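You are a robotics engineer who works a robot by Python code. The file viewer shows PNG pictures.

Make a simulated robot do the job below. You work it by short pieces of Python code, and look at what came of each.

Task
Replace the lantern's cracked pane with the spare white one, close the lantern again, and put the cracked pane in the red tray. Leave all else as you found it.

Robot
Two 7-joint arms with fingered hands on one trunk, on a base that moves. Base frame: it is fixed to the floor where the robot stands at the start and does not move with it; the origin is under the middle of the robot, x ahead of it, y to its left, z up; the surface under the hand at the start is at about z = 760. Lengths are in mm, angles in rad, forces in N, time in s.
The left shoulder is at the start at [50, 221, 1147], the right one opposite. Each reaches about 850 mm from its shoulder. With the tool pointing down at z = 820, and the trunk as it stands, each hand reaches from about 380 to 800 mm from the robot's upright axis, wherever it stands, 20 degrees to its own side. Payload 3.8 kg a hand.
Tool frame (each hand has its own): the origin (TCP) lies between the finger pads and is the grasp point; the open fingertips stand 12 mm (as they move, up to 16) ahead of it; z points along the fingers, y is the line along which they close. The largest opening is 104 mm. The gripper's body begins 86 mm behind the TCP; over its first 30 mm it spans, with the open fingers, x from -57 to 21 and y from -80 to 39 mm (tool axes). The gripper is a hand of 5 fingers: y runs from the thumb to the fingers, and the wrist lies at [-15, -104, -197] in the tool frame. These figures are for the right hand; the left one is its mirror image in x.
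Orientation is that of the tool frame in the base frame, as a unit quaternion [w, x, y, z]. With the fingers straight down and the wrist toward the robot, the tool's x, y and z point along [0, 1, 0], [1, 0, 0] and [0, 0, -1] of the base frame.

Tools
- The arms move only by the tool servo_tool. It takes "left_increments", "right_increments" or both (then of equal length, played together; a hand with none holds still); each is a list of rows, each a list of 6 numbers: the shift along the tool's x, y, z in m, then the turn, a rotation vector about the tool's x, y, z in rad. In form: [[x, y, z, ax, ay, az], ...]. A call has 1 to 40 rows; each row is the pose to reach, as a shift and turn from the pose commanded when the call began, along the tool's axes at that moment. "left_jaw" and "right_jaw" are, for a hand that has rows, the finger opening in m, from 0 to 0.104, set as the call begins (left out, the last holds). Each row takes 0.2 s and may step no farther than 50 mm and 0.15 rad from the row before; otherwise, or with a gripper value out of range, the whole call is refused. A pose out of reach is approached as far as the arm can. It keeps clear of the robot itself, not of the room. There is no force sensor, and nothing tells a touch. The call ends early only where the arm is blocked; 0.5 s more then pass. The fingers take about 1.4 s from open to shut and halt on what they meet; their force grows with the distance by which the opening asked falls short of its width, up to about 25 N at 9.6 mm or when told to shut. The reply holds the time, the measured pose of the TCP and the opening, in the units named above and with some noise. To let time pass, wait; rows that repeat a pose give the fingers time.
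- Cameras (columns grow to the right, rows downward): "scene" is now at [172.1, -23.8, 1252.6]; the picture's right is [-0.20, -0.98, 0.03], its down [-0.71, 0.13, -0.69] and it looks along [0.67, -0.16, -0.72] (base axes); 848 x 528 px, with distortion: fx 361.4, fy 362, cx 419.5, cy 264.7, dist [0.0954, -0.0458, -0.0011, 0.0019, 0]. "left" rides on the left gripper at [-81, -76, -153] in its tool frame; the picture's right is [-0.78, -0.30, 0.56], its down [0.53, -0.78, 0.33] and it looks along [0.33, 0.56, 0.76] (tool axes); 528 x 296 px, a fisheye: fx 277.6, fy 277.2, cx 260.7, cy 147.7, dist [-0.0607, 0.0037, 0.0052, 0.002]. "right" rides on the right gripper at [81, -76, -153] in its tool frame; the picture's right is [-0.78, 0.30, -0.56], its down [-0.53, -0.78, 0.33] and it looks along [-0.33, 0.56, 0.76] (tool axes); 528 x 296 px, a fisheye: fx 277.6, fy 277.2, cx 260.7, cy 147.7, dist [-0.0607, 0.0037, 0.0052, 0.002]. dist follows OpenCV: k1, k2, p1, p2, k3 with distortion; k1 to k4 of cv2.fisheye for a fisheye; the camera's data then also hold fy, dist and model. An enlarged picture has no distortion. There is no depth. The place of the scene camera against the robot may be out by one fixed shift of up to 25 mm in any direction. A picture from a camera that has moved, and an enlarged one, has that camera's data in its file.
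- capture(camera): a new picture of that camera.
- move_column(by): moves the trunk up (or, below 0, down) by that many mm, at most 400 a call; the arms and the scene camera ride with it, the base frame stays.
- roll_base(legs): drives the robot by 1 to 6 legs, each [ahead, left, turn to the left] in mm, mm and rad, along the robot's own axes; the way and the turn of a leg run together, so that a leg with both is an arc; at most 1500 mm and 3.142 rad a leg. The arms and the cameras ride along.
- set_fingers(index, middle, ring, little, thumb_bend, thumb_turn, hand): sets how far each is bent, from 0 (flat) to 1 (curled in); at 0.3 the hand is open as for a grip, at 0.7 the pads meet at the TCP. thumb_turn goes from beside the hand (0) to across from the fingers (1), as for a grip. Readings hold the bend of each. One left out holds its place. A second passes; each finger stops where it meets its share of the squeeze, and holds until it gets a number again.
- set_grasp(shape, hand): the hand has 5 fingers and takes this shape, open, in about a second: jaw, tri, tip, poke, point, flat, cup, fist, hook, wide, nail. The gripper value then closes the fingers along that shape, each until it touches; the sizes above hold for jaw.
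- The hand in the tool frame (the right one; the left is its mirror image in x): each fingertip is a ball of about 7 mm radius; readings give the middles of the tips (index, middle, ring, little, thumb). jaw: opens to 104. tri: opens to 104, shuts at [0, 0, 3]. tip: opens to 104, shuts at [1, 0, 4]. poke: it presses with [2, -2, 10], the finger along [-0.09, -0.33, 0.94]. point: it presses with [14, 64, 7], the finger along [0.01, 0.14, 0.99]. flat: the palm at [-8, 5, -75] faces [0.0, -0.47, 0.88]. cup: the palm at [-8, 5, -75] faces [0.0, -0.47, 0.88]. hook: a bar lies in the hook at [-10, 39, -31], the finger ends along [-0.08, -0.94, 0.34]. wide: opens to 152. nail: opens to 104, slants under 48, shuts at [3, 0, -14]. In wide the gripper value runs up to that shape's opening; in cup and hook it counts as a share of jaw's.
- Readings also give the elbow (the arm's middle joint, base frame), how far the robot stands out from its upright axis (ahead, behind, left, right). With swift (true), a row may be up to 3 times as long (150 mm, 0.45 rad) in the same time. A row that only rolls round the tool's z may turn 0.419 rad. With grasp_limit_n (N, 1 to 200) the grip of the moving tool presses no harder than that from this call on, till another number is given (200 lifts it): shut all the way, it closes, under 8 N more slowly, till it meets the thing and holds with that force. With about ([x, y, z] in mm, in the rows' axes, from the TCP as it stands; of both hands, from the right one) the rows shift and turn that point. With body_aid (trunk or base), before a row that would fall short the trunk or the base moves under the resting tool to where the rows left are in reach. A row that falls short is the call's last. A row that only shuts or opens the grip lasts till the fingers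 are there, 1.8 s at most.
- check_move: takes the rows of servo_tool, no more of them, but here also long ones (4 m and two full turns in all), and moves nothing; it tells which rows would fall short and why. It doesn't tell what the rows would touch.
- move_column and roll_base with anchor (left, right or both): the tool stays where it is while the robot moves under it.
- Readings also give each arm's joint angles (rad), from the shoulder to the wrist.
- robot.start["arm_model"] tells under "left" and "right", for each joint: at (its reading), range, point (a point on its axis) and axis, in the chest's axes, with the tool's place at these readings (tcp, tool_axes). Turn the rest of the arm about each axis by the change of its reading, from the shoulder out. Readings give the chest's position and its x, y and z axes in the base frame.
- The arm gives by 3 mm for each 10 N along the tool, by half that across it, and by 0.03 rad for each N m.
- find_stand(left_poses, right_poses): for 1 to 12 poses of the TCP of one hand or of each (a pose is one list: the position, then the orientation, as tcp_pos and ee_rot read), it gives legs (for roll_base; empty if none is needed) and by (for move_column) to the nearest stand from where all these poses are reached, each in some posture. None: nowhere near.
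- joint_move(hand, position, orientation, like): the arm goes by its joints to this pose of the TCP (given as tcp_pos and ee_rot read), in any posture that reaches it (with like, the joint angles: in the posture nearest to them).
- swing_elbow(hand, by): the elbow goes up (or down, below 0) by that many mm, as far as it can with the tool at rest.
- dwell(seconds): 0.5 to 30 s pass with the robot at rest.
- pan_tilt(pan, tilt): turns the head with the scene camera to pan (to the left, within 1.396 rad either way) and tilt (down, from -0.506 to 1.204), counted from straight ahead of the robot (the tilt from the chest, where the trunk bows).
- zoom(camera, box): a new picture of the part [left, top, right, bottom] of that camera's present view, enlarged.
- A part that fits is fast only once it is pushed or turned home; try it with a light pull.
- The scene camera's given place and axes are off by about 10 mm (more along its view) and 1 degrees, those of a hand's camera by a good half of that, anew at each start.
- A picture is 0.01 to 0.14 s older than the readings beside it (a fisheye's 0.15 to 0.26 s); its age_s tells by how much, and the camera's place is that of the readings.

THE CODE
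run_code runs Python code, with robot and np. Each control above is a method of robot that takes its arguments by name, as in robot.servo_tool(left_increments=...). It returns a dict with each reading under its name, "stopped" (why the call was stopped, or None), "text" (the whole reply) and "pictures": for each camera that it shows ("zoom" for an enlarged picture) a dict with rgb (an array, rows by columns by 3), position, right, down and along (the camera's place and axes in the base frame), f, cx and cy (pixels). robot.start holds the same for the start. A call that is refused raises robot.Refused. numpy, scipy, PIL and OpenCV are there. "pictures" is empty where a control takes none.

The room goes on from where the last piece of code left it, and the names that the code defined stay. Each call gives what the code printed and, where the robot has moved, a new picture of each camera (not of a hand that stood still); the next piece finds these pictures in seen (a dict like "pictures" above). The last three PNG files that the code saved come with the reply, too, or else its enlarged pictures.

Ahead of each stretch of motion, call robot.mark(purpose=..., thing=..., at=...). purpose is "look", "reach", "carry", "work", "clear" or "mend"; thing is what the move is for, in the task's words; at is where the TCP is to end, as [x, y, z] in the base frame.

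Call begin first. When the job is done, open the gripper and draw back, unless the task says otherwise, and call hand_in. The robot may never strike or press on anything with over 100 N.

Request:
begin()

```text
The code runs in /workdir/runs/start0.
clock: 0.0
left_tcp_pos: [559.3, 89.9, 1008.6]
left_ee_rot: [0.0, 0.707, 0.707, 0.0]
left_width: 103.7
left_shape: jaw
left_bend: [0.3, 0.3, 0.3, 0.3, 0.3, 0.97]
left_fingertips: [[-6.3, 57.9, 2.2], [11.1, 58.9, 3.8], [28.2, 60.1, 0.0], [42.7, 57.2, -18.5], [-0.1, -59.3, 2.7]]
left_joint angles: [0.946, 0.119, -0.421, 1.831, 0.183, -1.923, 0.468]
left_elbow: [278.6, 242.0, 963.5]
right_tcp_pos: [517.4, -306.4, 977.1]
right_ee_rot: [0.0, 0.706, 0.708, 0.0]
right_width: 103.3
right_shape: jaw
right_bend: [0.3, 0.3, 0.3, 0.3, 0.3, 0.97]
right_fingertips: [[6.1, 58.8, 3.6], [-11.8, 58.6, 4.0], [-28.5, 58.5, 0.0], [-43.0, 56.8, -18.9], [0.2, -59.6, 2.2]]
right_joint angles: [0.613, 0.698, -0.04, 2.035, 0.688, -1.731, 0.325]
right_elbow: [177.0, -409.7, 959.1]
trunk travel left (down, up): [-225.0, 231.0]
robot x, y, heading: [1.3, 1.1, -0.002]
stands out: [637.0, 375.0, 353.0, 484.0]
chest position: [11.5, 0.3, 1151.1]
chest axes: [[0.99, 0.0, -0.1411], [0.0, 1.0, 0.0001], [0.1411, -0.0001, 0.99]]
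head pan, tilt: [-0.204, 0.668]
at 0 s; pictures: scene, right, left
```

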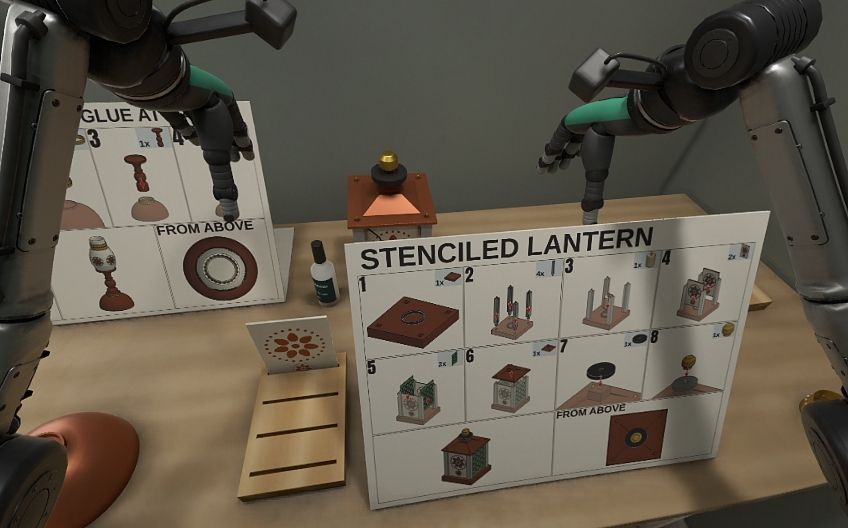

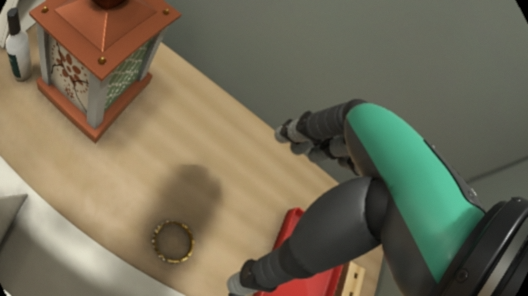

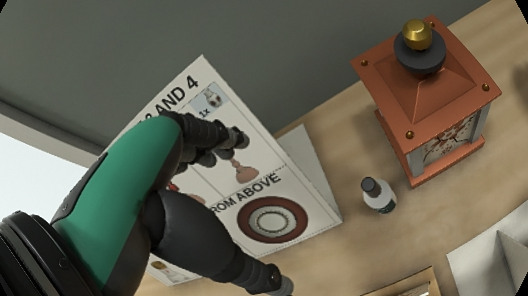

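```python
import numpy as np
from PIL import Image
print(robot.start.keys())
for k,v in robot.start['pictures'].items():
    print(k,{a:b for a,b in v.items() if a!='rgb'})
print(robot.start['arm_model'])
r=robot.zoom(camera='scene',box=[340,230,580,380])
r=robot.zoom(camera='scene',box=[540,220,780,370])
r=robot.zoom(camera='scene',box=[350,340,590,500])
```

```text
dict_keys(['stopped', 'text', 'clock', 'left_tcp_pos', 'left_ee_rot', 'left_width', 'left_shape', 'left_bend', 'left_fingertips', 'left_joint angles', 'left_elbow', 'right_tcp_pos', 'right_ee_rot', 'right_width', 'right_shape', 'right_bend', 'right_fingertips', 'right_joint angles', 'right_elbow', 'trunk travel left (down, up)', 'robot x, y, heading', 'stands out', 'chest position', 'chest axes', 'head pan, tilt', 'pictures', 'arm_model'])
scene {'position': array([ 172.1,  -23.8, 1252.6]), 'right': array([-0.2   , -0.9794,  0.0284]), 'down': array([-0.7111,  0.1252, -0.6918]), 'along': array([ 0.674 , -0.1586, -0.7215]), 'f': 361.4, 'cx': 419.5, 'cy': 264.7, 'fy': 362.0, 'dist': array([ 0.0954, -0.0458, -0.0011,  0.0019,  0.    ]), 'model': 'radial', 'age_s': 0.121}
right {'position': array([ 440.1, -226.1, 1128.4]), 'right': array([ 0.2953, -0.7773,  0.5557]), 'down': array([-0.7772, -0.5336, -0.3335]), 'along': array([ 0.5557, -0.3334, -0.7616]), 'f': 277.6, 'cx': 260.7, 'cy': 147.7, 'fy': 277.2, 'dist': array([-0.0607,  0.0037,  0.0052,  0.002 ]), 'model': 'fisheye', 'age_s': 0.22}
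left {'position': array([ 484.4,    8.3, 1159.5]), 'right': array([-0.2971, -0.7758, -0.5567]), 'down': array([-0.7765,  0.5356, -0.332 ]), 'along': array([ 0.5557,  0.3336, -0.7615]), 'f': 277.6, 'cx': 260.7, 'cy': 147.7, 'fy': 277.2, 'dist': array([-0.0607,  0.0037,  0.0052,  0.002 ]), 'model': 'fisheye', 'age_s': 0.244}
{'left': {'at': [0.94597, 0.11868, -0.4208, 1.83137, 0.18361, -1.92423, 0.46705], 'range': [[-1.15192, 2.96706], [-0.40143, 2.56563], [-2.56563, 2.56563], [0.03491, 2.51327], [-2.86234, 2.86234], [-2.00713, 2.00713], [-3.00197, 3.00197]], 'point': [[39.7, 152.2, 0.2], [39.7, 221.2, 0.2], [110.2, 231.5, -50.7], [291.8, 243.8, -148.3], [355.5, 199.7, -71.5], [432.8, 105.5, 115.3], [471.7, 105.5, 76.5]], 'axis': [[0.0, -1.0, 0.0001], [0.5848, 0.0, 0.8112], [-0.8055, -0.1184, 0.5807], [-0.1512, -0.9064, -0.3945], [-0.3462, 0.4224, -0.8377], [-0.3177, -0.8929, -0.3189], [-0.7084, 0.0, 0.7058]], 'slides': [False, False, False, False, False, False, False], 'tcp': [564.0, 90.5, -65.3], 'tool_axes': [[-0.0001, 1.0, 0.0], [0.99, 0.0001, 0.141], [0.141, 0.0, -0.99]]}, 'right': {'at': [0.61244, 0.699, -0.04014, 2.03436, 0.68696, -1.73067, 0.32498], 'range': [[-1.15192, 2.96706], [-0.40143, 2.56563], [-2.56563, 2.56563], [0.03491, 2.51327], [-2.86234, 2.86234], [-2.00713, 2.00713], [-3.00197, 3.00197]], 'point': [[39.7, -152.0, 0.2], [39.7, -221.0, 0.2], [78.2, -277.4, -54.6], [192.8, -408.0, -166.3], [273.0, -391.6, -94.2], [395.1, -321.3, 78.7], [434.1, -321.3, 39.9]], 'axis': [[0.0, -1.0, 0.0001], [-0.8181, 0.0, -0.5751], [0.4402, -0.6435, -0.6262], [-0.3369, -0.7649, 0.5491], [0.5476, 0.3152, 0.7751], [0.2252, -0.9477, 0.2262], [0.7085, -0.0001, -0.7058]], 'slides': [False, False, False, False, False, False, False], 'tcp': [526.3, -306.3, -101.8], 'tool_axes':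 [[0.0001, 1.0, -0.0001], [0.99, -0.0001, 0.1411], [0.1411, -0.0001, -0.99]]}}
at 0 s; pictures: 002_zoom.png, 003_zoom.png, 004_zoom.png
```

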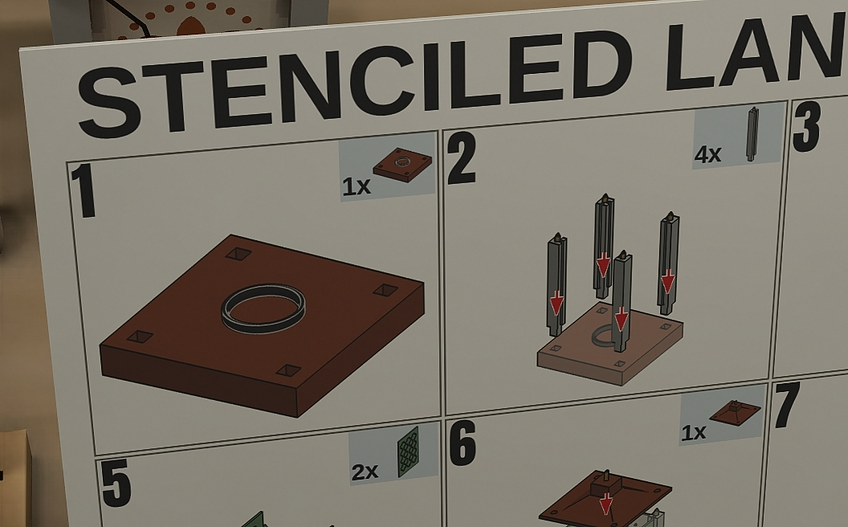

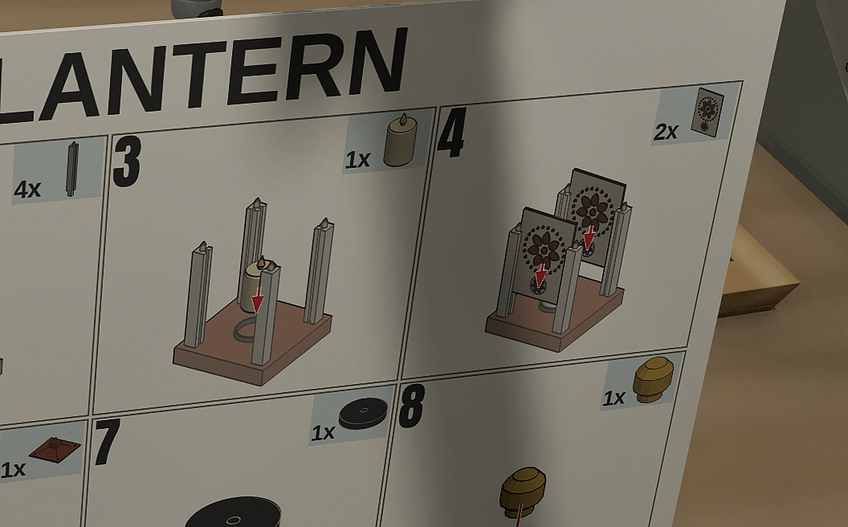

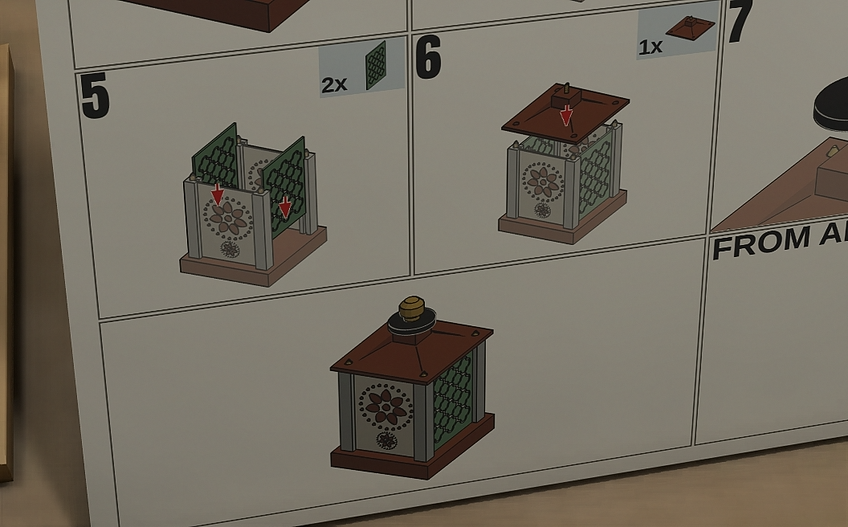

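```python
r=robot.zoom(camera='scene',box=[540,330,740,470])
r=robot.zoom(camera='scene',box=[310,140,470,250])
r=robot.zoom(camera='scene',box=[200,300,400,510])
```

```text
at 0 s; pictures: 005_zoom.png, 006_zoom.png, 007_zoom.png
```

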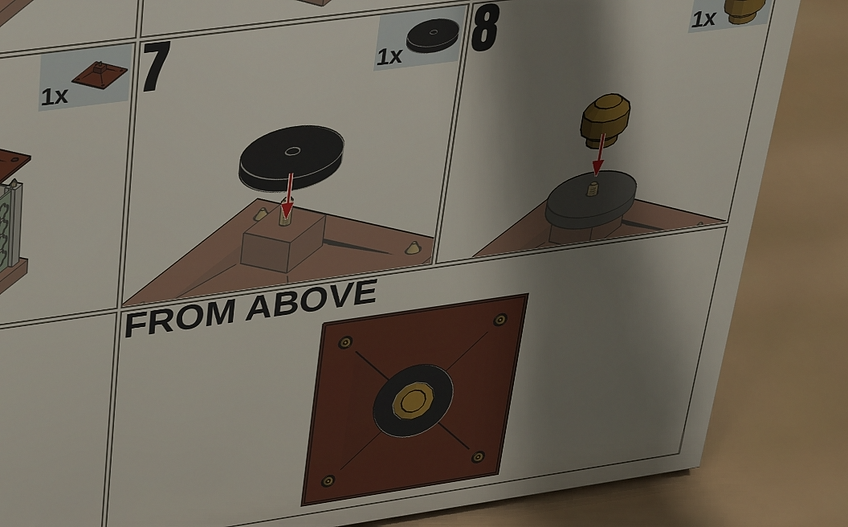

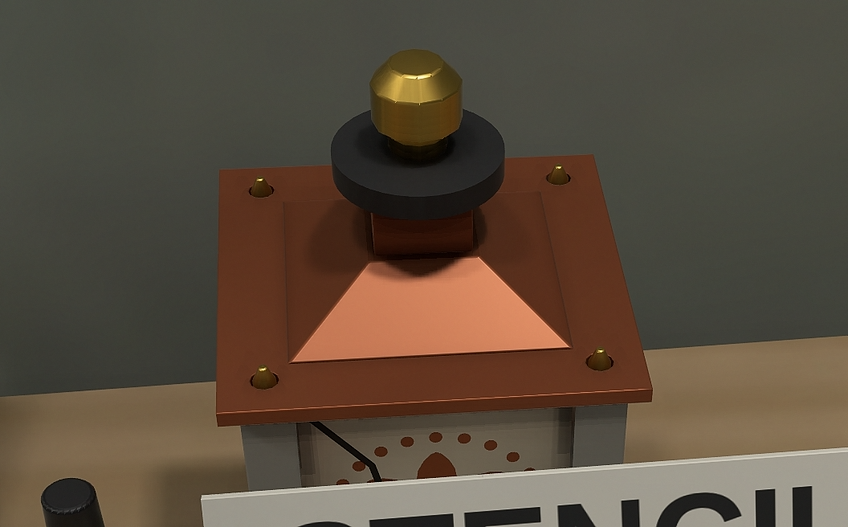

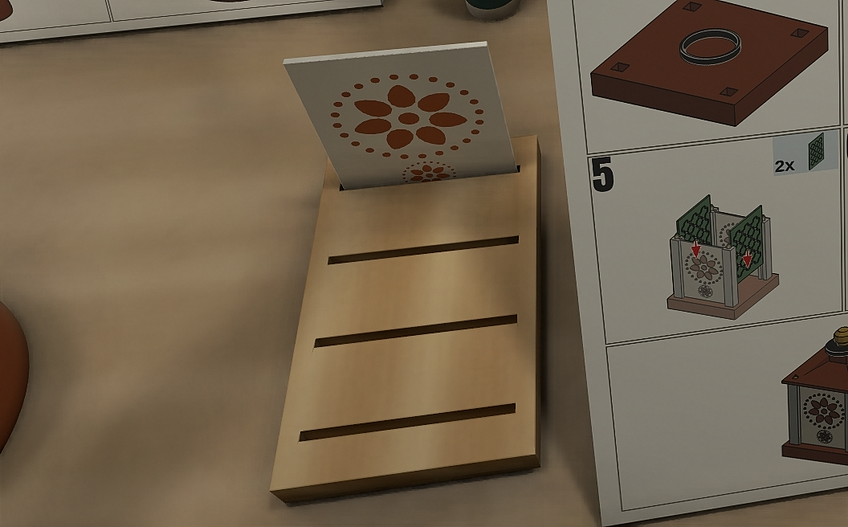

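```python
r=robot.zoom(camera='left',box=[320,0,528,200])
r=robot.zoom(camera='right',box=[0,0,220,160])
r=robot.zoom(camera='right',box=[130,170,400,296])
```

```text
at 0 s; pictures: 008_zoom.png, 009_zoom.png, 010_zoom.png
```

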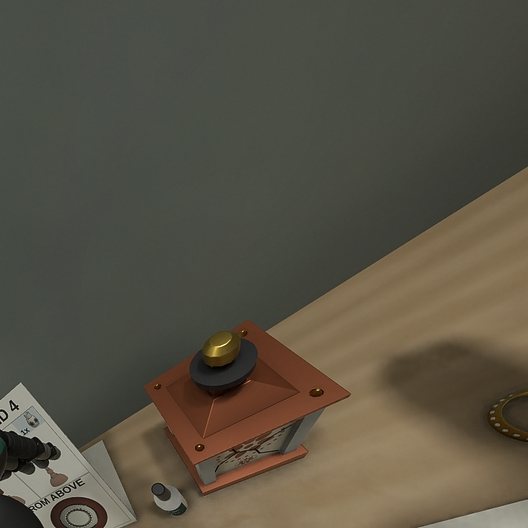

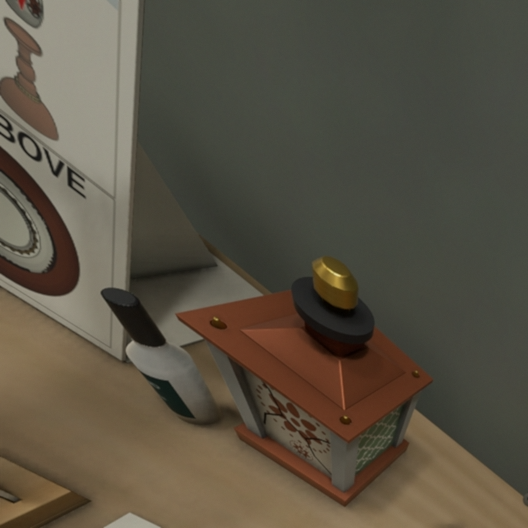

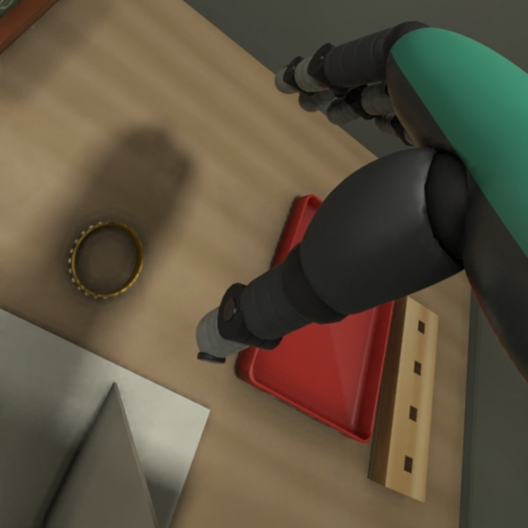

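```python
import cv2
from scipy.spatial.transform import Rotation as Rot
np.set_printoptions(precision=2,suppress=True)
def ray(p,u,v):
    K=np.array([[p['f'],0,p['cx']],[0,p.get('fy',p['f']),p['cy']],[0,0,1.]])
    pt=np.array([[[u,v]]],float)
    m=p.get('model',None)
    if m=='fisheye':
        n=cv2.fisheye.undistortPoints(pt,K,np.array(p['dist'],float).reshape(4,1))[0,0]
    elif m=='radial':
        n=cv2.undistortPoints(pt,K,np.array(p['dist'],float))[0,0]
    else:
        n=np.array([(u-K[0,2])/K[0,0],(v-K[1,2])/K[1,1]])
    d=n[0]*np.array(p['right'])+n[1]*np.array(p['down'])+np.array(p['along'])
    return np.array(p['position'],float),d/np.linalg.norm(d)
def proj(p,X):
    X=np.atleast_2d(np.array(X,float))
    Rm=np.array([p['right'],p['down'],p['along']])
    c=(X-np.array(p['position']))@Rm.T
    K=np.array([[p['f'],0,p['cx']],[0,p.get('fy',p['f']),p['cy']],[0,0,1.]])
    m=p.get('model',None)
    if m=='fisheye':
        r=np.hypot(c[:,0],c[:,1]); th=np.arctan2(r,c[:,2]); k=p['dist']
        td=th*(1+k[0]*th**2+k[1]*th**4+k[2]*th**6+k[3]*th**8)
        return np.c_[K[0,0]*td*c[:,0]/r+K[0,2],K[1,1]*td*c[:,1]/r+K[1,2]]
    elif m=='radial':
        return cv2.projectPoints(c.reshape(-1,1,3),np.zeros(3),np.zeros(3),K,np.array(p['dist'],float))[0].reshape(-1,2)
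    else:
        return np.c_[K[0,0]*c[:,0]/c[:,2]+K[0,2],K[1,1]*c[:,1]/c[:,2]+K[1,2]]
def onz(p,u,v,z):
    o,d=ray(p,u,v); return o+d*(z-o[2])/d[2]
def tri(*obs):
    A=np.zeros((3,3));b=np.zeros(3);rs=[]
    for p,u,v in obs:
        o,d=ray(p,u,v);M=np.eye(3)-np.outer(d,d);A+=M;b+=M@o;rs.append((o,M))
    X=np.linalg.solve(A,b)
    return X,[round(float(np.linalg.norm(M@(X-o))),1) for o,M in rs]
S0=robot.start['pictures']
def Z(cam,box):
    r=robot.zoom(camera=cam,box=box); return r['pictures']['zoom']
zs=Z('scene',[310,140,470,250])
zl=Z('left',[340,5,510,195])
zr=Z('right',[20,0,190,150])
for z in (zs,zl,zr): print({a:b for a,b in z.items() if a!='rgb'})
```

```text
{'position': array([ 172.1,  -23.8, 1252.6]), 'right': array([-0.2 , -0.98,  0.03]), 'down': array([-0.71,  0.13, -0.69]), 'along': array([ 0.67, -0.16, -0.72]), 'f': 1755.5, 'cx': 565.9, 'cy': 597.4, 'age_s': 0.121}
{'position': array([ 484.4,    8.3, 1159.5]), 'right': array([-0.3 , -0.78, -0.56]), 'down': array([-0.78,  0.54, -0.33]), 'along': array([ 0.56,  0.33, -0.76]), 'f': 381.8, 'cx': -114.3, 'cy': 397.0, 'age_s': 0.244}
{'position': array([ 440.1, -226.1, 1128.4]), 'right': array([ 0.3 , -0.78,  0.56]), 'down': array([-0.78, -0.53, -0.33]), 'along': array([ 0.56, -0.33, -0.76]), 'f': 401.4, 'cx': 632.7, 'cy': 455.8, 'age_s': 0.22}
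at 0 s; pictures: 011_zoom.png, 012_zoom.png, 013_zoom.png
```

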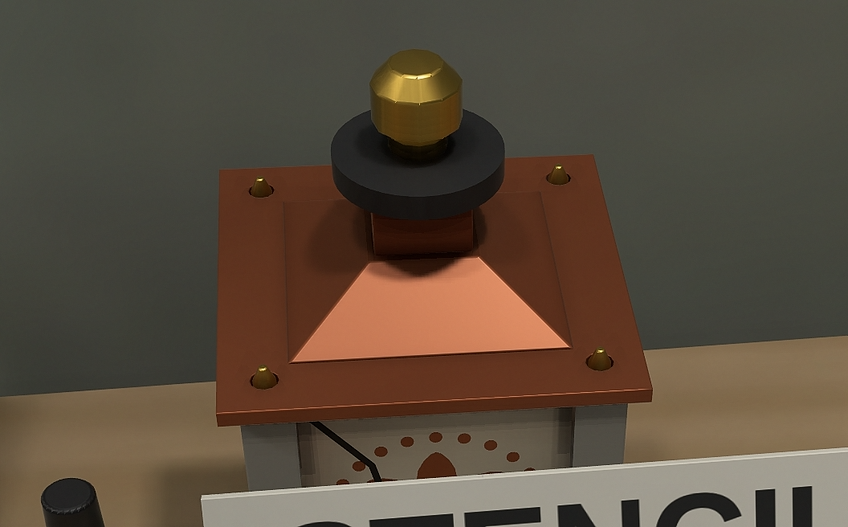

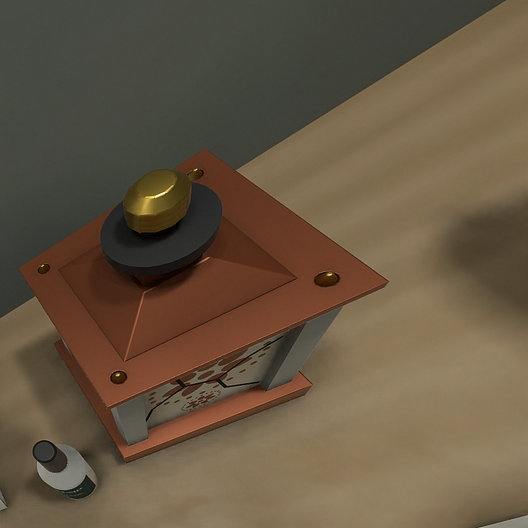

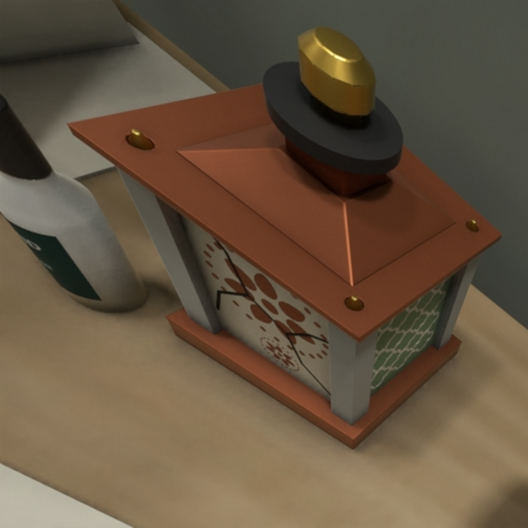

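```python
print('FL',tri((zs,216,414),(zl,107,406),(zr,69,124)), tri((zl,107,406),(zr,69,124)))
print('FR',tri((zs,652,388),(zl,388,283),(zr,360,336)), tri((zl,388,283),(zr,360,336)))
print('BR',tri((zs,594,154),(zl,206,149),(zr,501,234)), tri((zl,206,149),(zr,501,234)))
print('BL',tri((zs,220,169),(zl,20,270)))
print('finial top',tri((zs,415,63),(zl,157,184),(zr,335,42)))
print('base FL top',tri((zl,124,454),(zr,167,316)))
print('base FR top',tri((zl,312,383),(zr,355,437)))
print('base FR bot',tri((zl,306,394),(zr,354,448)))
s=S0['scene']
for n,uv in dict(cardBL=(370,508),cardBR=(716,458),rackFL=(241,502),rackFR=(346,485),bottle=(328,302),edge1=(690,194),edge2=(290,224),edge3=(848,490),card2R=(285,302),card2L=(52,324)).items():
    print(n,onz(s,*uv,760))
for n,uv in dict(ring=(173,241),trayA=(293,208)).items(): print(n,onz(S0['right'],*uv,765))
```

```text
FL (array([573.12, -15.43, 912.38]), [6.5, 5.8, 5.0]) (array([572.76, -16.69, 907.03]), [3.9, 3.9])
FR (array([ 561.94, -145.42,  912.02]), [8.3, 7.2, 6.8]) (array([ 561.65, -149.16,  904.06]), [4.6, 4.6])
BR (array([ 693.49, -157.79,  910.33]), [9.2, 7.5, 6.4]) (array([ 693.92, -162.2 ,  905.18]), [4.8, 4.8])
BL (array([667.49, -21.84, 940.86]), [0.2, 0.2])
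finial top (array([632.78, -85.82, 985.86]), [7.1, 7.4, 4.9])
base FL top (array([572.32, -16.04, 769.48]), [2.3, 2.3])
base FR top (array([ 560.69, -151.75,  765.53]), [3.8, 3.8])
base FR bot (array([ 559.5 , -152.21,  743.38]), [4.0, 4.0])
cardBL [271.33  -1.22 760.  ]
cardBR [ 245.09 -425.86  760.  ]
rackFL [306.6 139.  760. ]
rackFR [298.85  23.86 760.  ]
bottle [573.44  38.39 760.  ]
edge1 [ 743.59 -785.93  760.  ]
edge2 [791.94 107.72 760.  ]
edge3 [ 179.38 -559.16  760.  ]
card2R [586.47 108.08 760.  ]
card2L [606.42 444.27 760.  ]
ring [ 496.61 -314.28  765.  ]
trayA [ 637.29 -483.43  765.  ]
at 0 s; pictures: none, as the robot has not moved
```

```python
from PIL import ImageDraw
def q2R(q): return Rot.from_quat([q[1],q[2],q[3],q[0]]).as_matrix()
def R2q(R):
    q=Rot.from_matrix(R).as_quat(); q=np.r_[q[3],q[:3]]
    return q
st=robot.start
def tips(st,h): return np.array(st[h+'_tcp_pos'])+np.array(st[h+'_fingertips'])@q2R(st[h+'_ee_rot']).T
def show(p,name,pts=None,scale=1,r=3,rad=None):
    im=Image.fromarray(p['rgb']).convert('RGB')
    if scale!=1: im=im.resize((int(im.width*scale),int(im.height*scale)),Image.LANCZOS)
    d=ImageDraw.Draw(im)
    if pts is not None:
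        pts=np.atleast_2d(pts)
        for X,(u,v) in zip(pts,proj(p,pts)):
            u=(u+.5)*scale-.5;v=(v+.5)*scale-.5
            d.line([u-r,v,u+r,v],fill=(0,255,255));d.line([u,v-r,u,v+r],fill=(0,255,255))
            if rad:
                dv=X-p['position']; dv/=np.linalg.norm(dv)
                a=np.cross(dv,[0.1,0.2,1]);a/=np.linalg.norm(a);b=np.cross(dv,a)
                c=proj(p,[X+rad*(np.cos(t)*a+np.sin(t)*b) for t in np.linspace(0,6.2832,40)])
                d.line([tuple((x+.5)*scale-.5) for x in c],fill=(255,255,0))
    im.save(name)
z1=Z('scene',[150,110,330,230]); show(z1,'a.png',tips(st,'left'),rad=7)
z2=Z('scene',[500,110,680,230]); show(z2,'b.png',tips(st,'right'),rad=7)
z3=Z('left',[150,100,330,296]); show(z3,'c.png',tips(st,'left'),rad=7,scale=1.5)
```

```text
at 0 s; pictures: a.png, b.png, c.png
```

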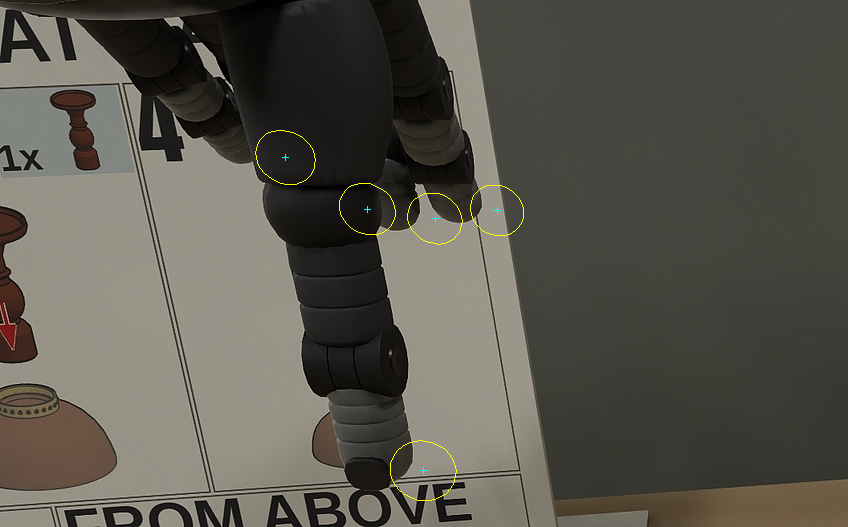

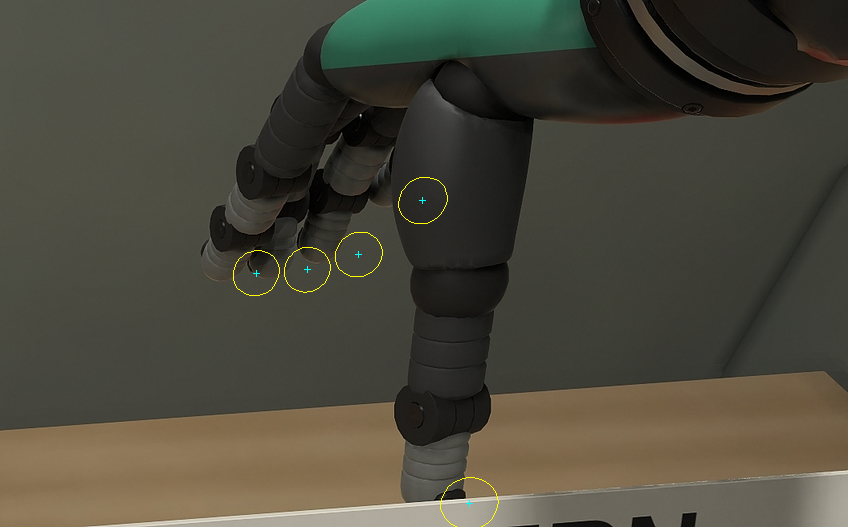

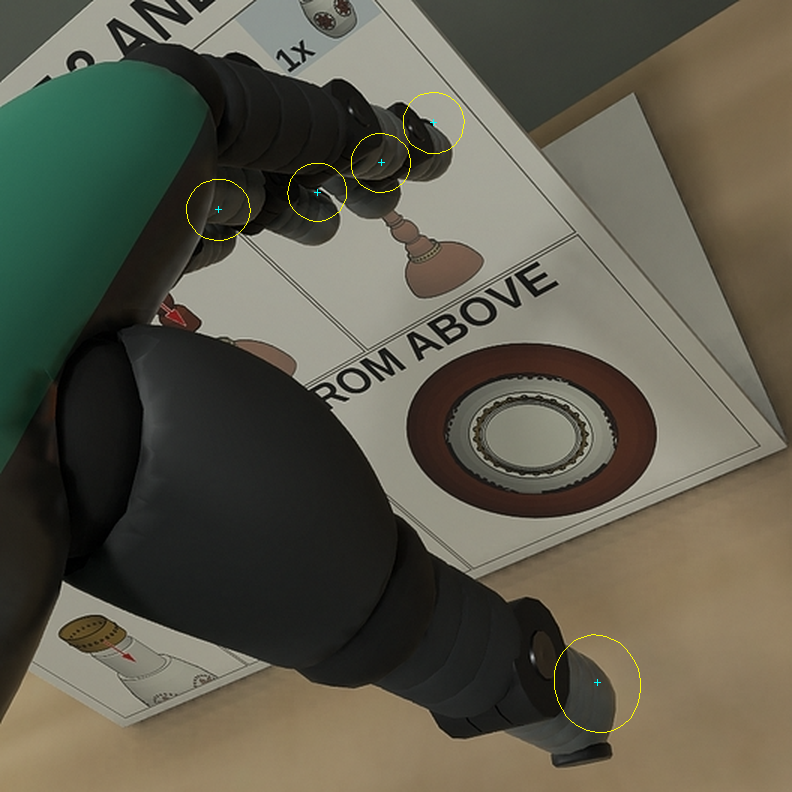

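```python
z4=Z('right',[200,100,380,296]); show(z4,'a.png',tips(st,'right'),rad=7,scale=1.5)
z5=Z('left',[290,150,450,296]); show(z5,'b.png',scale=1.5)
z6=Z('scene',[230,210,400,330]); show(z6,'c.png')
```

```text
at 0 s; pictures: a.png, b.png, c.png
```

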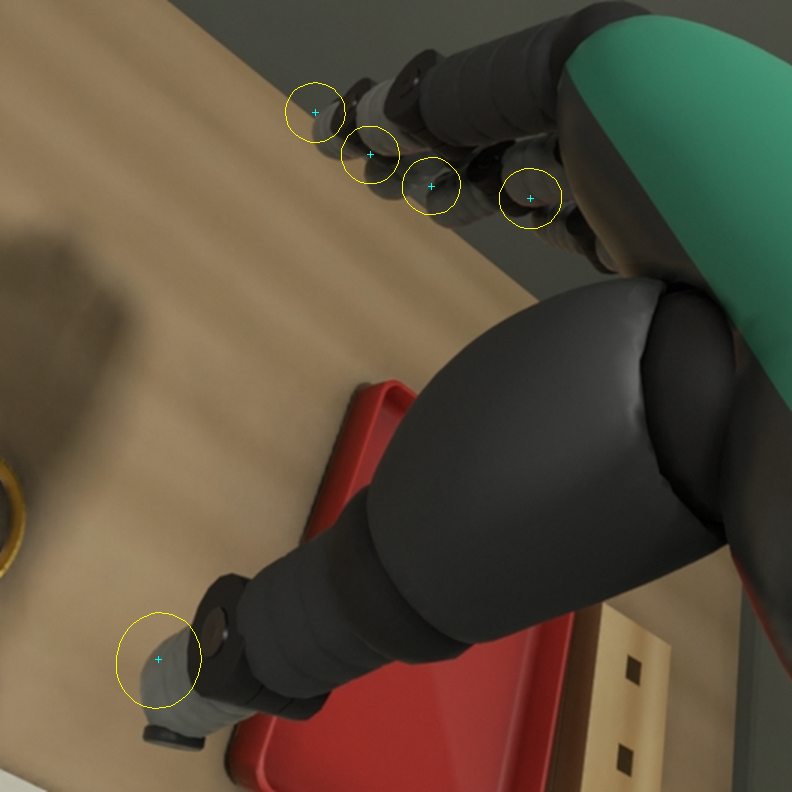

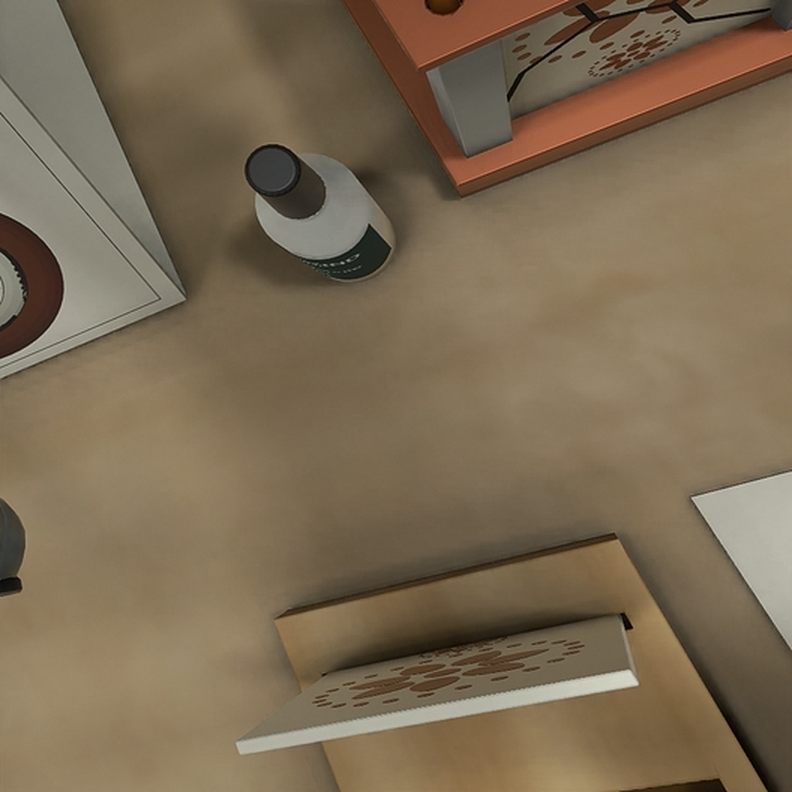

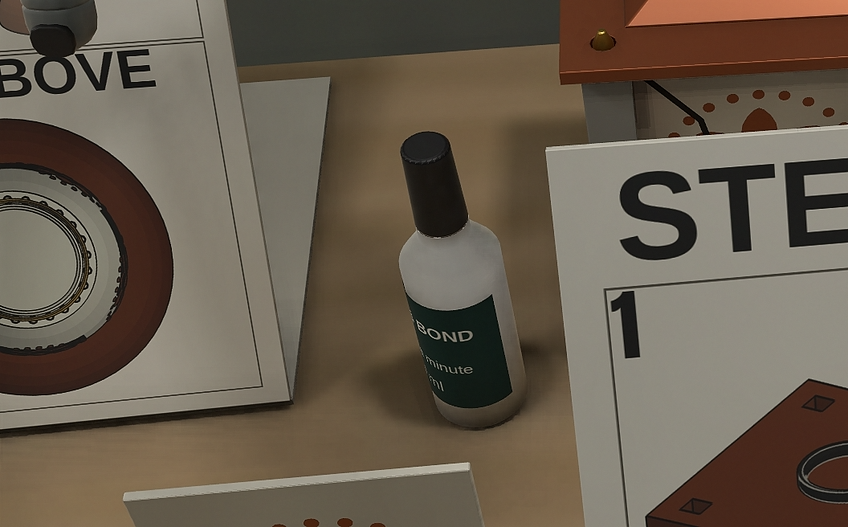

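```python
def s15(u,v,s=1.5): return ((u+.5)/s-.5,(v+.5)/s-.5)
for p,c in ((zs,'scene'),(z1,'scene'),(z2,'scene'),(z6,'scene'),(zl,'left'),(z3,'left'),(z5,'left'),(zr,'right'),(z4,'right')): p['cam']=c
for c in S0: S0[c]['cam']=c
OBS=[]
def ob(name,p,u,v,sig=1.0): OBS.append((name,p,float(u),float(v),sig))
ob('rFL',zs,216,414);ob('rFL',zl,107,406);ob('rFL',zr,69,124)
ob('rFR',zs,652,388);ob('rFR',zl,388,283);ob('rFR',zr,360,336)
ob('rBR',zs,594,154);ob('rBR',zl,206,149);ob('rBR',zr,501,234)
ob('rBL',zs,220,169);ob('rBL',zl,20,270)
ob('bFL',zl,124,454);ob('bFL',zr,167,316)
ob('bFR',zl,312,383);ob('bFR',zr,355,437)
ob('bFL',z5,*s15(458,184))
ob('c2a',z6,262,386);ob('c2a',z5,*s15(161,298));ob('c2a',z3,*s15(758,447))
ob('c2b',z6,330,77);ob('c2b',z3,*s15(636,93));ob('c2b',zr,138,42)
ob('bot',z6,425,147);ob('bot',z5,*s15(273,169));ob('bot',zl,43,451)
ob('spL',z6,124,496);ob('spL',z5,*s15(238,747))
ob('spR',z6,469,467);ob('spR',z5,*s15(637,677))
ob('c2c',z6,203,40);ob('c2c',z3,*s15(577,235));ob('c2c',z1,520,472)
def montage(obs,name,h=14,sc=6,cols=8):
    n=len(obs);rows=(n+cols-1)//cols;W=(2*h+1)*sc
    im=Image.new('RGB',(cols*W,rows*W))
    for i,o in enumerate(obs):
        nm,p,u,v=o[:4]
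        M=np.array([[1/sc,0,u-(W-1)/2/sc],[0,1/sc,v-(W-1)/2/sc]])
        c=cv2.warpAffine(np.ascontiguousarray(p['rgb']),M,(W,W),flags=cv2.INTER_CUBIC|cv2.WARP_INVERSE_MAP)
        c=np.clip(c.astype(float)*1.5,0,255).astype(np.uint8)
        c=Image.fromarray(c);d=ImageDraw.Draw(c);m=(W-1)/2
        for a,b in ((4,14),(-4,-14)):
            d.line([m+a,m,m+b,m],fill=(0,255,255));d.line([m,m+a,m,m+b],fill=(0,255,255))
        d.text((2,2),f'{i} {nm} {p.get("cam","")}',fill=(255,255,0));d.rectangle([0,0,W-1,W-1],outline=(0,0,0))
        im.paste(c,((i%cols)*W,(i//cols)*W))
    im.save(name)
montage(OBS,'a.png')
```

```text
at 0 s; pictures: a.png
```

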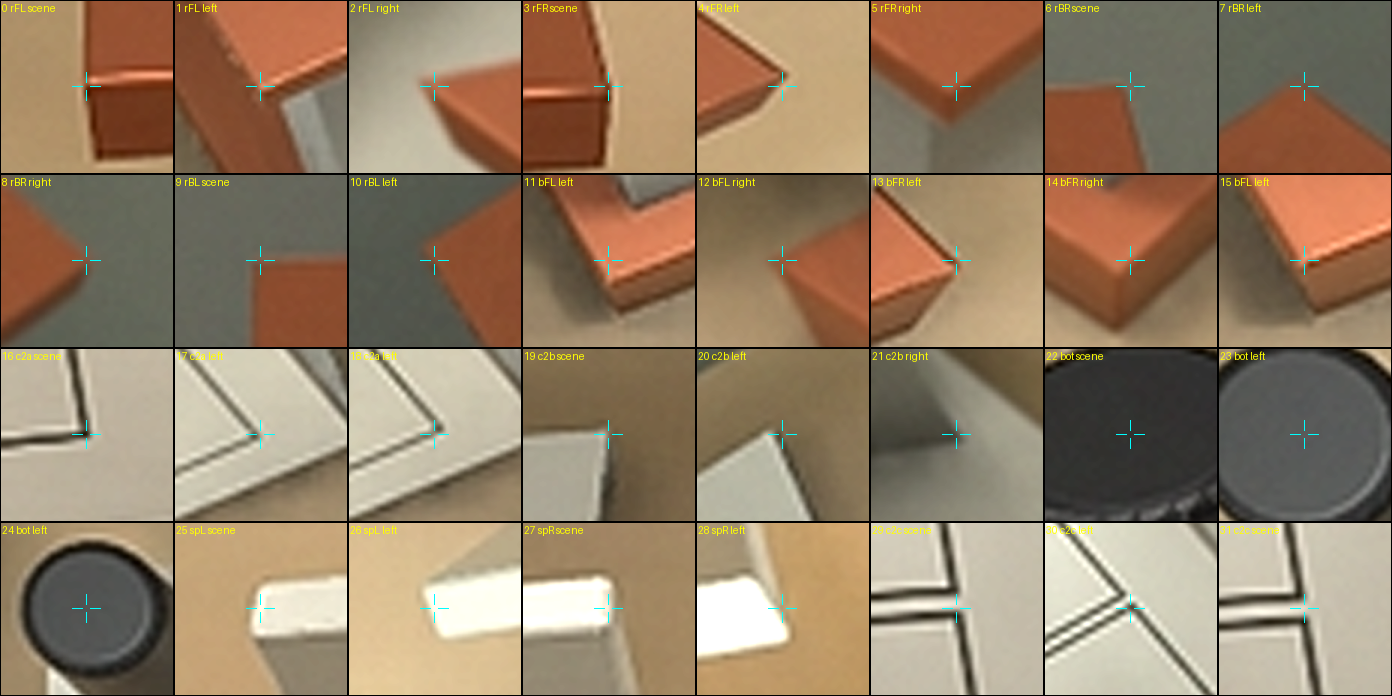

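```python
from scipy.optimize import least_squares
adj={0:(0,-1),1:(0,1),2:(-2.5,-1),3:(0,1),4:(.5,-1.5),5:(-1,1),6:(-1.5,-.5),7:(-1.5,-.5),8:(0,0),9:(-1.3,-.3),10:(-2,-2),11:(0,3.5),12:(-.5,0),13:(-.3,1),14:(-2,1.5),15:(0,1.5),18:(1,-.7),19:(0,-.5),20:(-1.7,-.7),22:(1,-1),24:(1,0),25:(-1,0),26:(-1,.5),27:(.7,-.5),28:(-1.5,0),30:(-.5,-1),31:(0,0)}
O2=[]
for i,o in enumerate(OBS):
    if i==21: continue
    a=adj.get(i,(0,0));O2.append((o[0],o[1],o[2]+a[0],o[3]+a[1],o[4]))
OBS=O2
KN={}
tl=tips(st,'left');tr=tips(st,'right')
def kn(name,X,p,u,v,sig): KN[name]=np.array(X); OBS.append((name,p,u,v,sig))
kn('tl0',tl[0],z1,455,196,5);kn('tl1',tl[1],z1,393,204,6);kn('tl4',tl[4],z1,378,452,8)
kn('tr0',tr[0],z2,224,258,5);kn('tr2',tr[2],z2,322,240,6);kn('tr4',tr[4],z2,433,480,8)
kn('tl0',tl[0],z3,*s15(423,152),4);kn('tl1',tl[1],z3,*s15(372,190),4);kn('tl2',tl[2],z3,*s15(310,217),5);kn('tl4',tl[4],z3,*s15(575,715),7)
kn('tr0',tr[0],z4,*s15(342,130),4);kn('tr1',tr[1],z4,*s15(394,171),4);kn('tr2',tr[2],z4,*s15(455,198),5);kn('tr4',tr[4],z4,*s15(183,695),7)
CAL={c:np.zeros(6) for c in ('scene','left','right')}
def fix(p,cal=None):
    c=(cal or CAL)[p['cam']]
    Rm=np.array([p['right'],p['down'],p['along']],float).T
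    U,_,Vt=np.linalg.svd(Rm);Rm=U@Vt
    q=dict(p);q['position']=np.array(p['position'])+Rm@c[:3]
    R2=Rm@Rot.from_rotvec(c[3:]).as_matrix()
    q['right'],q['down'],q['along']=R2.T
    return q
PTS={}
def Rz(a): return Rot.from_rotvec([0,0,a]).as_matrix()
def BA(extra=None,verbose=True):
    global CAL,PTS
    names=sorted({o[0] for o in OBS if o[0] not in KN})
    X0=[]
    for n in names:
        X0.append(PTS[n] if n in PTS else tri(*[(fix(o[1]),o[2],o[3]) for o in OBS if o[0]==n])[0])
    pics=[];
    for o in OBS:
        key=(o[1]['cam'],)+tuple(np.round(o[1]['position'],0)//3)
        if key not in pics: pics.append(key)
    cams=['scene','left','right']
    x0=np.r_[np.concatenate([CAL[c] for c in cams]),np.ravel(X0)]
    def unpack(x):
        cal={c:x[6*i:6*i+6] for i,c in enumerate(cams)}
        P={n:x[18+3*i:21+3*i] for i,n in enumerate(names)};P.update(KN)
        return cal,P
    def res(x):
        cal,P=unpack(x);r=[];cache={}
        for n,p,u,v,sg in OBS:
            if id(p) not in cache: cache[id(p)]=fix(p,cal)
            r+=list((proj(cache[id(p)],P[n])[0]-[u,v])/sg)
        for c in cams:
            r+=list(cal[c][:3]/(14 if c=='scene' else 5))+list(cal[c][3:]/(0.014 if c=='scene' else 0.008))
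        if extra: r+=list(extra(P))
        return np.array(r)
    s=least_squares(res,x0,loss='soft_l1',f_scale=2,x_scale=np.r_[[1,1,1,.002,.002,.002]*3,np.ones(len(x0)-18)])
    CAL,P=unpack(s.x);PTS.update({n:P[n] for n in names})
    if verbose:
        for c in cams: print(c,CAL[c][:3],np.degrees(CAL[c][3:]))
        for n in names: print(n,PTS[n])
        r=res(s.x)
        print([(OBS[i][0],OBS[i][1]['cam'],np.round(r[2*i:2*i+2],1).tolist()) for i in range(len(OBS)) if np.hypot(*r[2*i:2*i+2])>1.8])
def extra(P):
    a,b,c,d=P['rFL'],P['rFR'],P['rBR'],P['rBL']
    n=np.linalg.norm
    return [(a[2]-b[2])/.3,(a[2]-c[2])/.3,(a[2]-d[2])/.3,*((a+c-b-d)/.3),(n(a-b)-n(b-c))/.3,(n(a-c)-n(b-d))/.3,(P['bFL'][2]-P['bFR'][2])/.3,(P['spL'][2]-P['spR'][2])/.5]
BA(extra)
```

```text
scene [2.7  4.34 1.45] [-0.01  0.79  0.25]
left [ 3.16 -7.06 -3.23] [-0.05 -0.11 -0.07]
right [-4.87 -3.06  1.63] [ 0.16 -0.18 -0.36]
bFL [567.97 -20.02 782.69]
bFR [ 556.94 -150.66  782.69]
bot [572.36  24.23 888.78]
c2a [582.7  103.88 769.03]
c2b [772.94  84.45 759.27]
c2c [647.98 100.24 883.29]
rBL [696.87 -32.43 915.96]
rBR [ 685.96 -159.97  915.95]
rFL [569.35 -21.55 915.93]
rFR [ 558.44 -149.06  915.89]
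spL [448.4  105.7  888.26]
spR [441.03  15.56 888.19]
[]
at 0 s; pictures: none, as the robot has not moved
```

```python
def lantern_frame():
    a,b,c,d=[PTS[k] for k in ('rFL','rFR','rBR','rBL')]
    C=(a+b+c+d)/4; ex=(c+d-a-b); yaw=np.arctan2(ex[1],ex[0]); return C,yaw
C,yaw=lantern_frame();print(C,np.degrees(yaw))
def L2W(X): return np.array(X,float)@Rz(yaw).T+[C[0],C[1],0]
def W2L(X): return (np.array(X,float)-[C[0],C[1],0])@Rz(yaw)
def onplane(p,u,v,X,n):
    o,d=ray(fix(p),u,v); return o+d*np.dot(np.array(X)-o,n)/np.dot(d,n)
def onLx(p,u,v,x): return W2L(onplane(p,u,v,L2W([x,0,0]),Rz(yaw)[:,0]))
def onLz(p,u,v,z): return W2L(onplane(p,u,v,[0,0,z],[0,0,1]))
print('pyr base',onLz(zs,290,362,916),onLz(zs,572,347,916),onLz(zs,284,202,916),onLz(zs,541,192,916))
print('pins',onLz(zs,263,379,916),onLz(zs,599,360,916),onLz(zs,260,191,916),onLz(zs,558,178,916))
for x in (-15,-16,-17): print('pyr top',onLx(zs,370,262,x),onLx(zs,479,257,x),'block',onLx(zs,374,256,x),onLx(zs,473,251,x))
print('cap front top/bot',onLx(zs,420,197,-26),onLx(zs,421,219,-26),'back top',onLx(zs,418,106,26))
print('fin top',onLx(zs,415,63,0))
print('roof edge bottom',onLx(zs,218,426,-64))
print('posts',onLx(zs,241,427,-58),onLx(zs,297,424,-58),onLx(zs,577,408,-58),onLx(zs,628,404,-58))
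s=fix(S0['scene'])
BLc=onz(s,370,508,760);BRc=onz(s,716,458,760);print(BLc,BRc)
for z in (960,980,1000,1020):
    a=onz(s,344,243,z);b=onz(s,769,211,z);print(z,a,b,np.linalg.norm(a-b),np.linalg.norm(BLc-BRc))
print('card2 top',[onz(s,250,101,z) for z in (980,1000,1020)])
print('dome',onz(s,80,480,770),onz(s,140,450,760))
r=Z('scene',[355,140,425,210])
r2=Z('right',[70,0,160,70])
r3=Z('scene',[660,340,720,400])
```

```text
[627.66 -90.75 915.94] -4.885713030850892
pyr base [-42.38  42.29 916.  ] [-42.31 -42.79 916.  ] [ 42.3   42.49 916.  ] [ 41.76 -43.35 916.  ]
pins [-49.7   50.35 916.  ] [-49.25 -50.12 916.  ] [ 49.39  50.3  916.  ] [ 49.76 -50.14 916.  ]
pyr top [-15.    16.36 931.16] [-15.   -16.99 931.13] block [-15.    15.06 933.28] [-15.   -15.15 933.44]
pyr top [-16.    16.39 931.87] [-16.   -16.89 931.84] block [-16.    15.08 933.99] [-16.   -15.06 934.15]
pyr top [-17.    16.41 932.58] [-17.   -16.8  932.55] block [-17.    15.1  934.69] [-17.   -14.97 934.85]
cap front top/bot [-26.     1.18 960.78] [-26.     1.08 953.26] back top [ 26.    -1.89 959.45]
fin top [ -0.     0.07 988.74]
roof edge bottom [-64.    63.9  911.03]
posts [-58.    57.85 905.05] [-58.    41.41 904.98] [-58.   -42.67 905.03] [-58.   -58.29 905.46]
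[267.5   -8.34 760.  ] [ 236.51 -431.36  760.  ]
960 [487.65 -16.25 960.  ] [ 450.17 -555.98  960.  ] 541.0279717483741 424.1497914967856
980 [465.6  -16.93 980.  ] [ 430.72 -519.26  980.  ] 503.53804786388224 424.1497914967856
1000 [ 443.55  -17.62 1000.  ] [ 411.27 -482.55 1000.  ] 466.0481239793903 424.1497914967856
1020 [ 421.5  -18.3 1020. ] [ 391.81 -445.83 1020.  ] 428.55820009489855 424.1497914967856
card2 top [array([837.82, 107.9 , 980.  ]), array([ 788.05,   97.92, 1000.  ]), array([ 738.29,   87.94, 1020.  ])]
dome [360.13 299.98 770.  ] [384.96 251.13 760.  ]
at 0 s; pictures: 020_zoom.png, 021_zoom.png, 022_zoom.png
```

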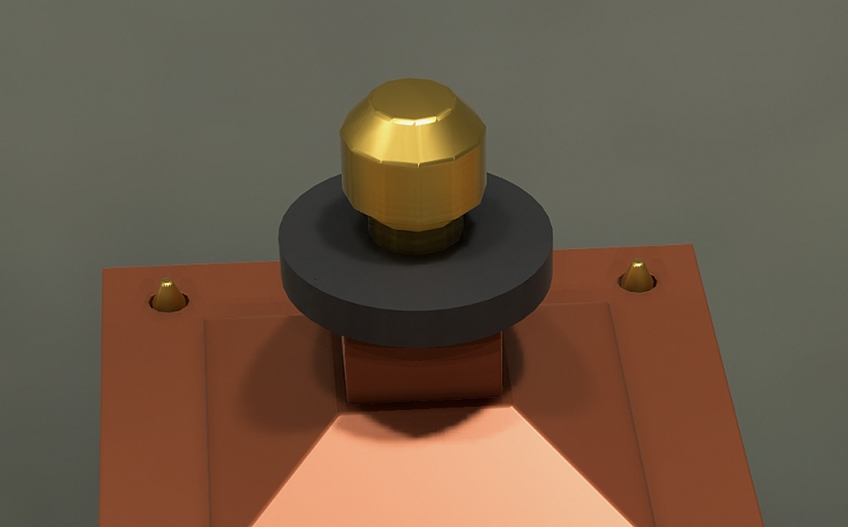

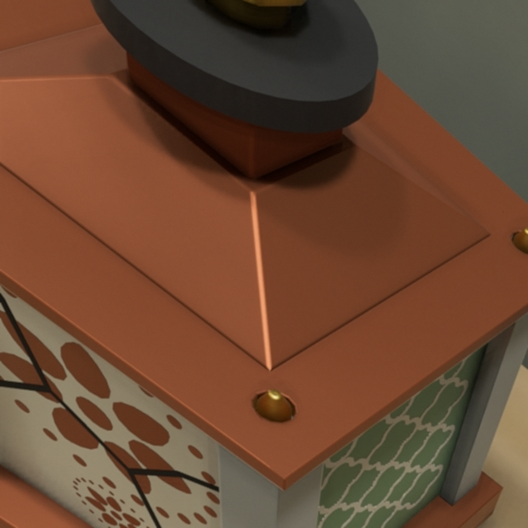

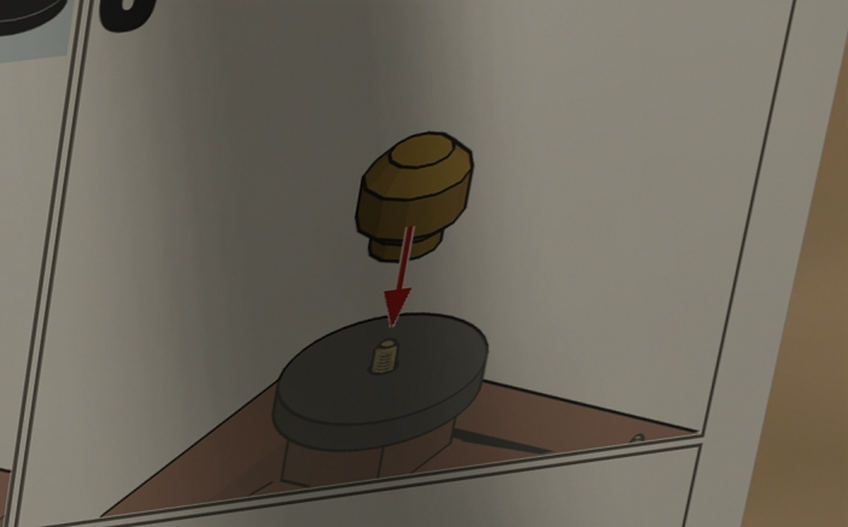

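```python
zt=Z('right',[200,170,400,296]);zt['cam']='right';show(zt,'a.png',scale=1.6)
zk=Z('scene',[225,305,365,395]);zk['cam']='scene';show(zk,'b.png')
zm=Z('scene',[740,270,848,480]);zm['cam']='scene';show(zm,'c.png')
```

```text
at 0 s; pictures: a.png, b.png, c.png
```

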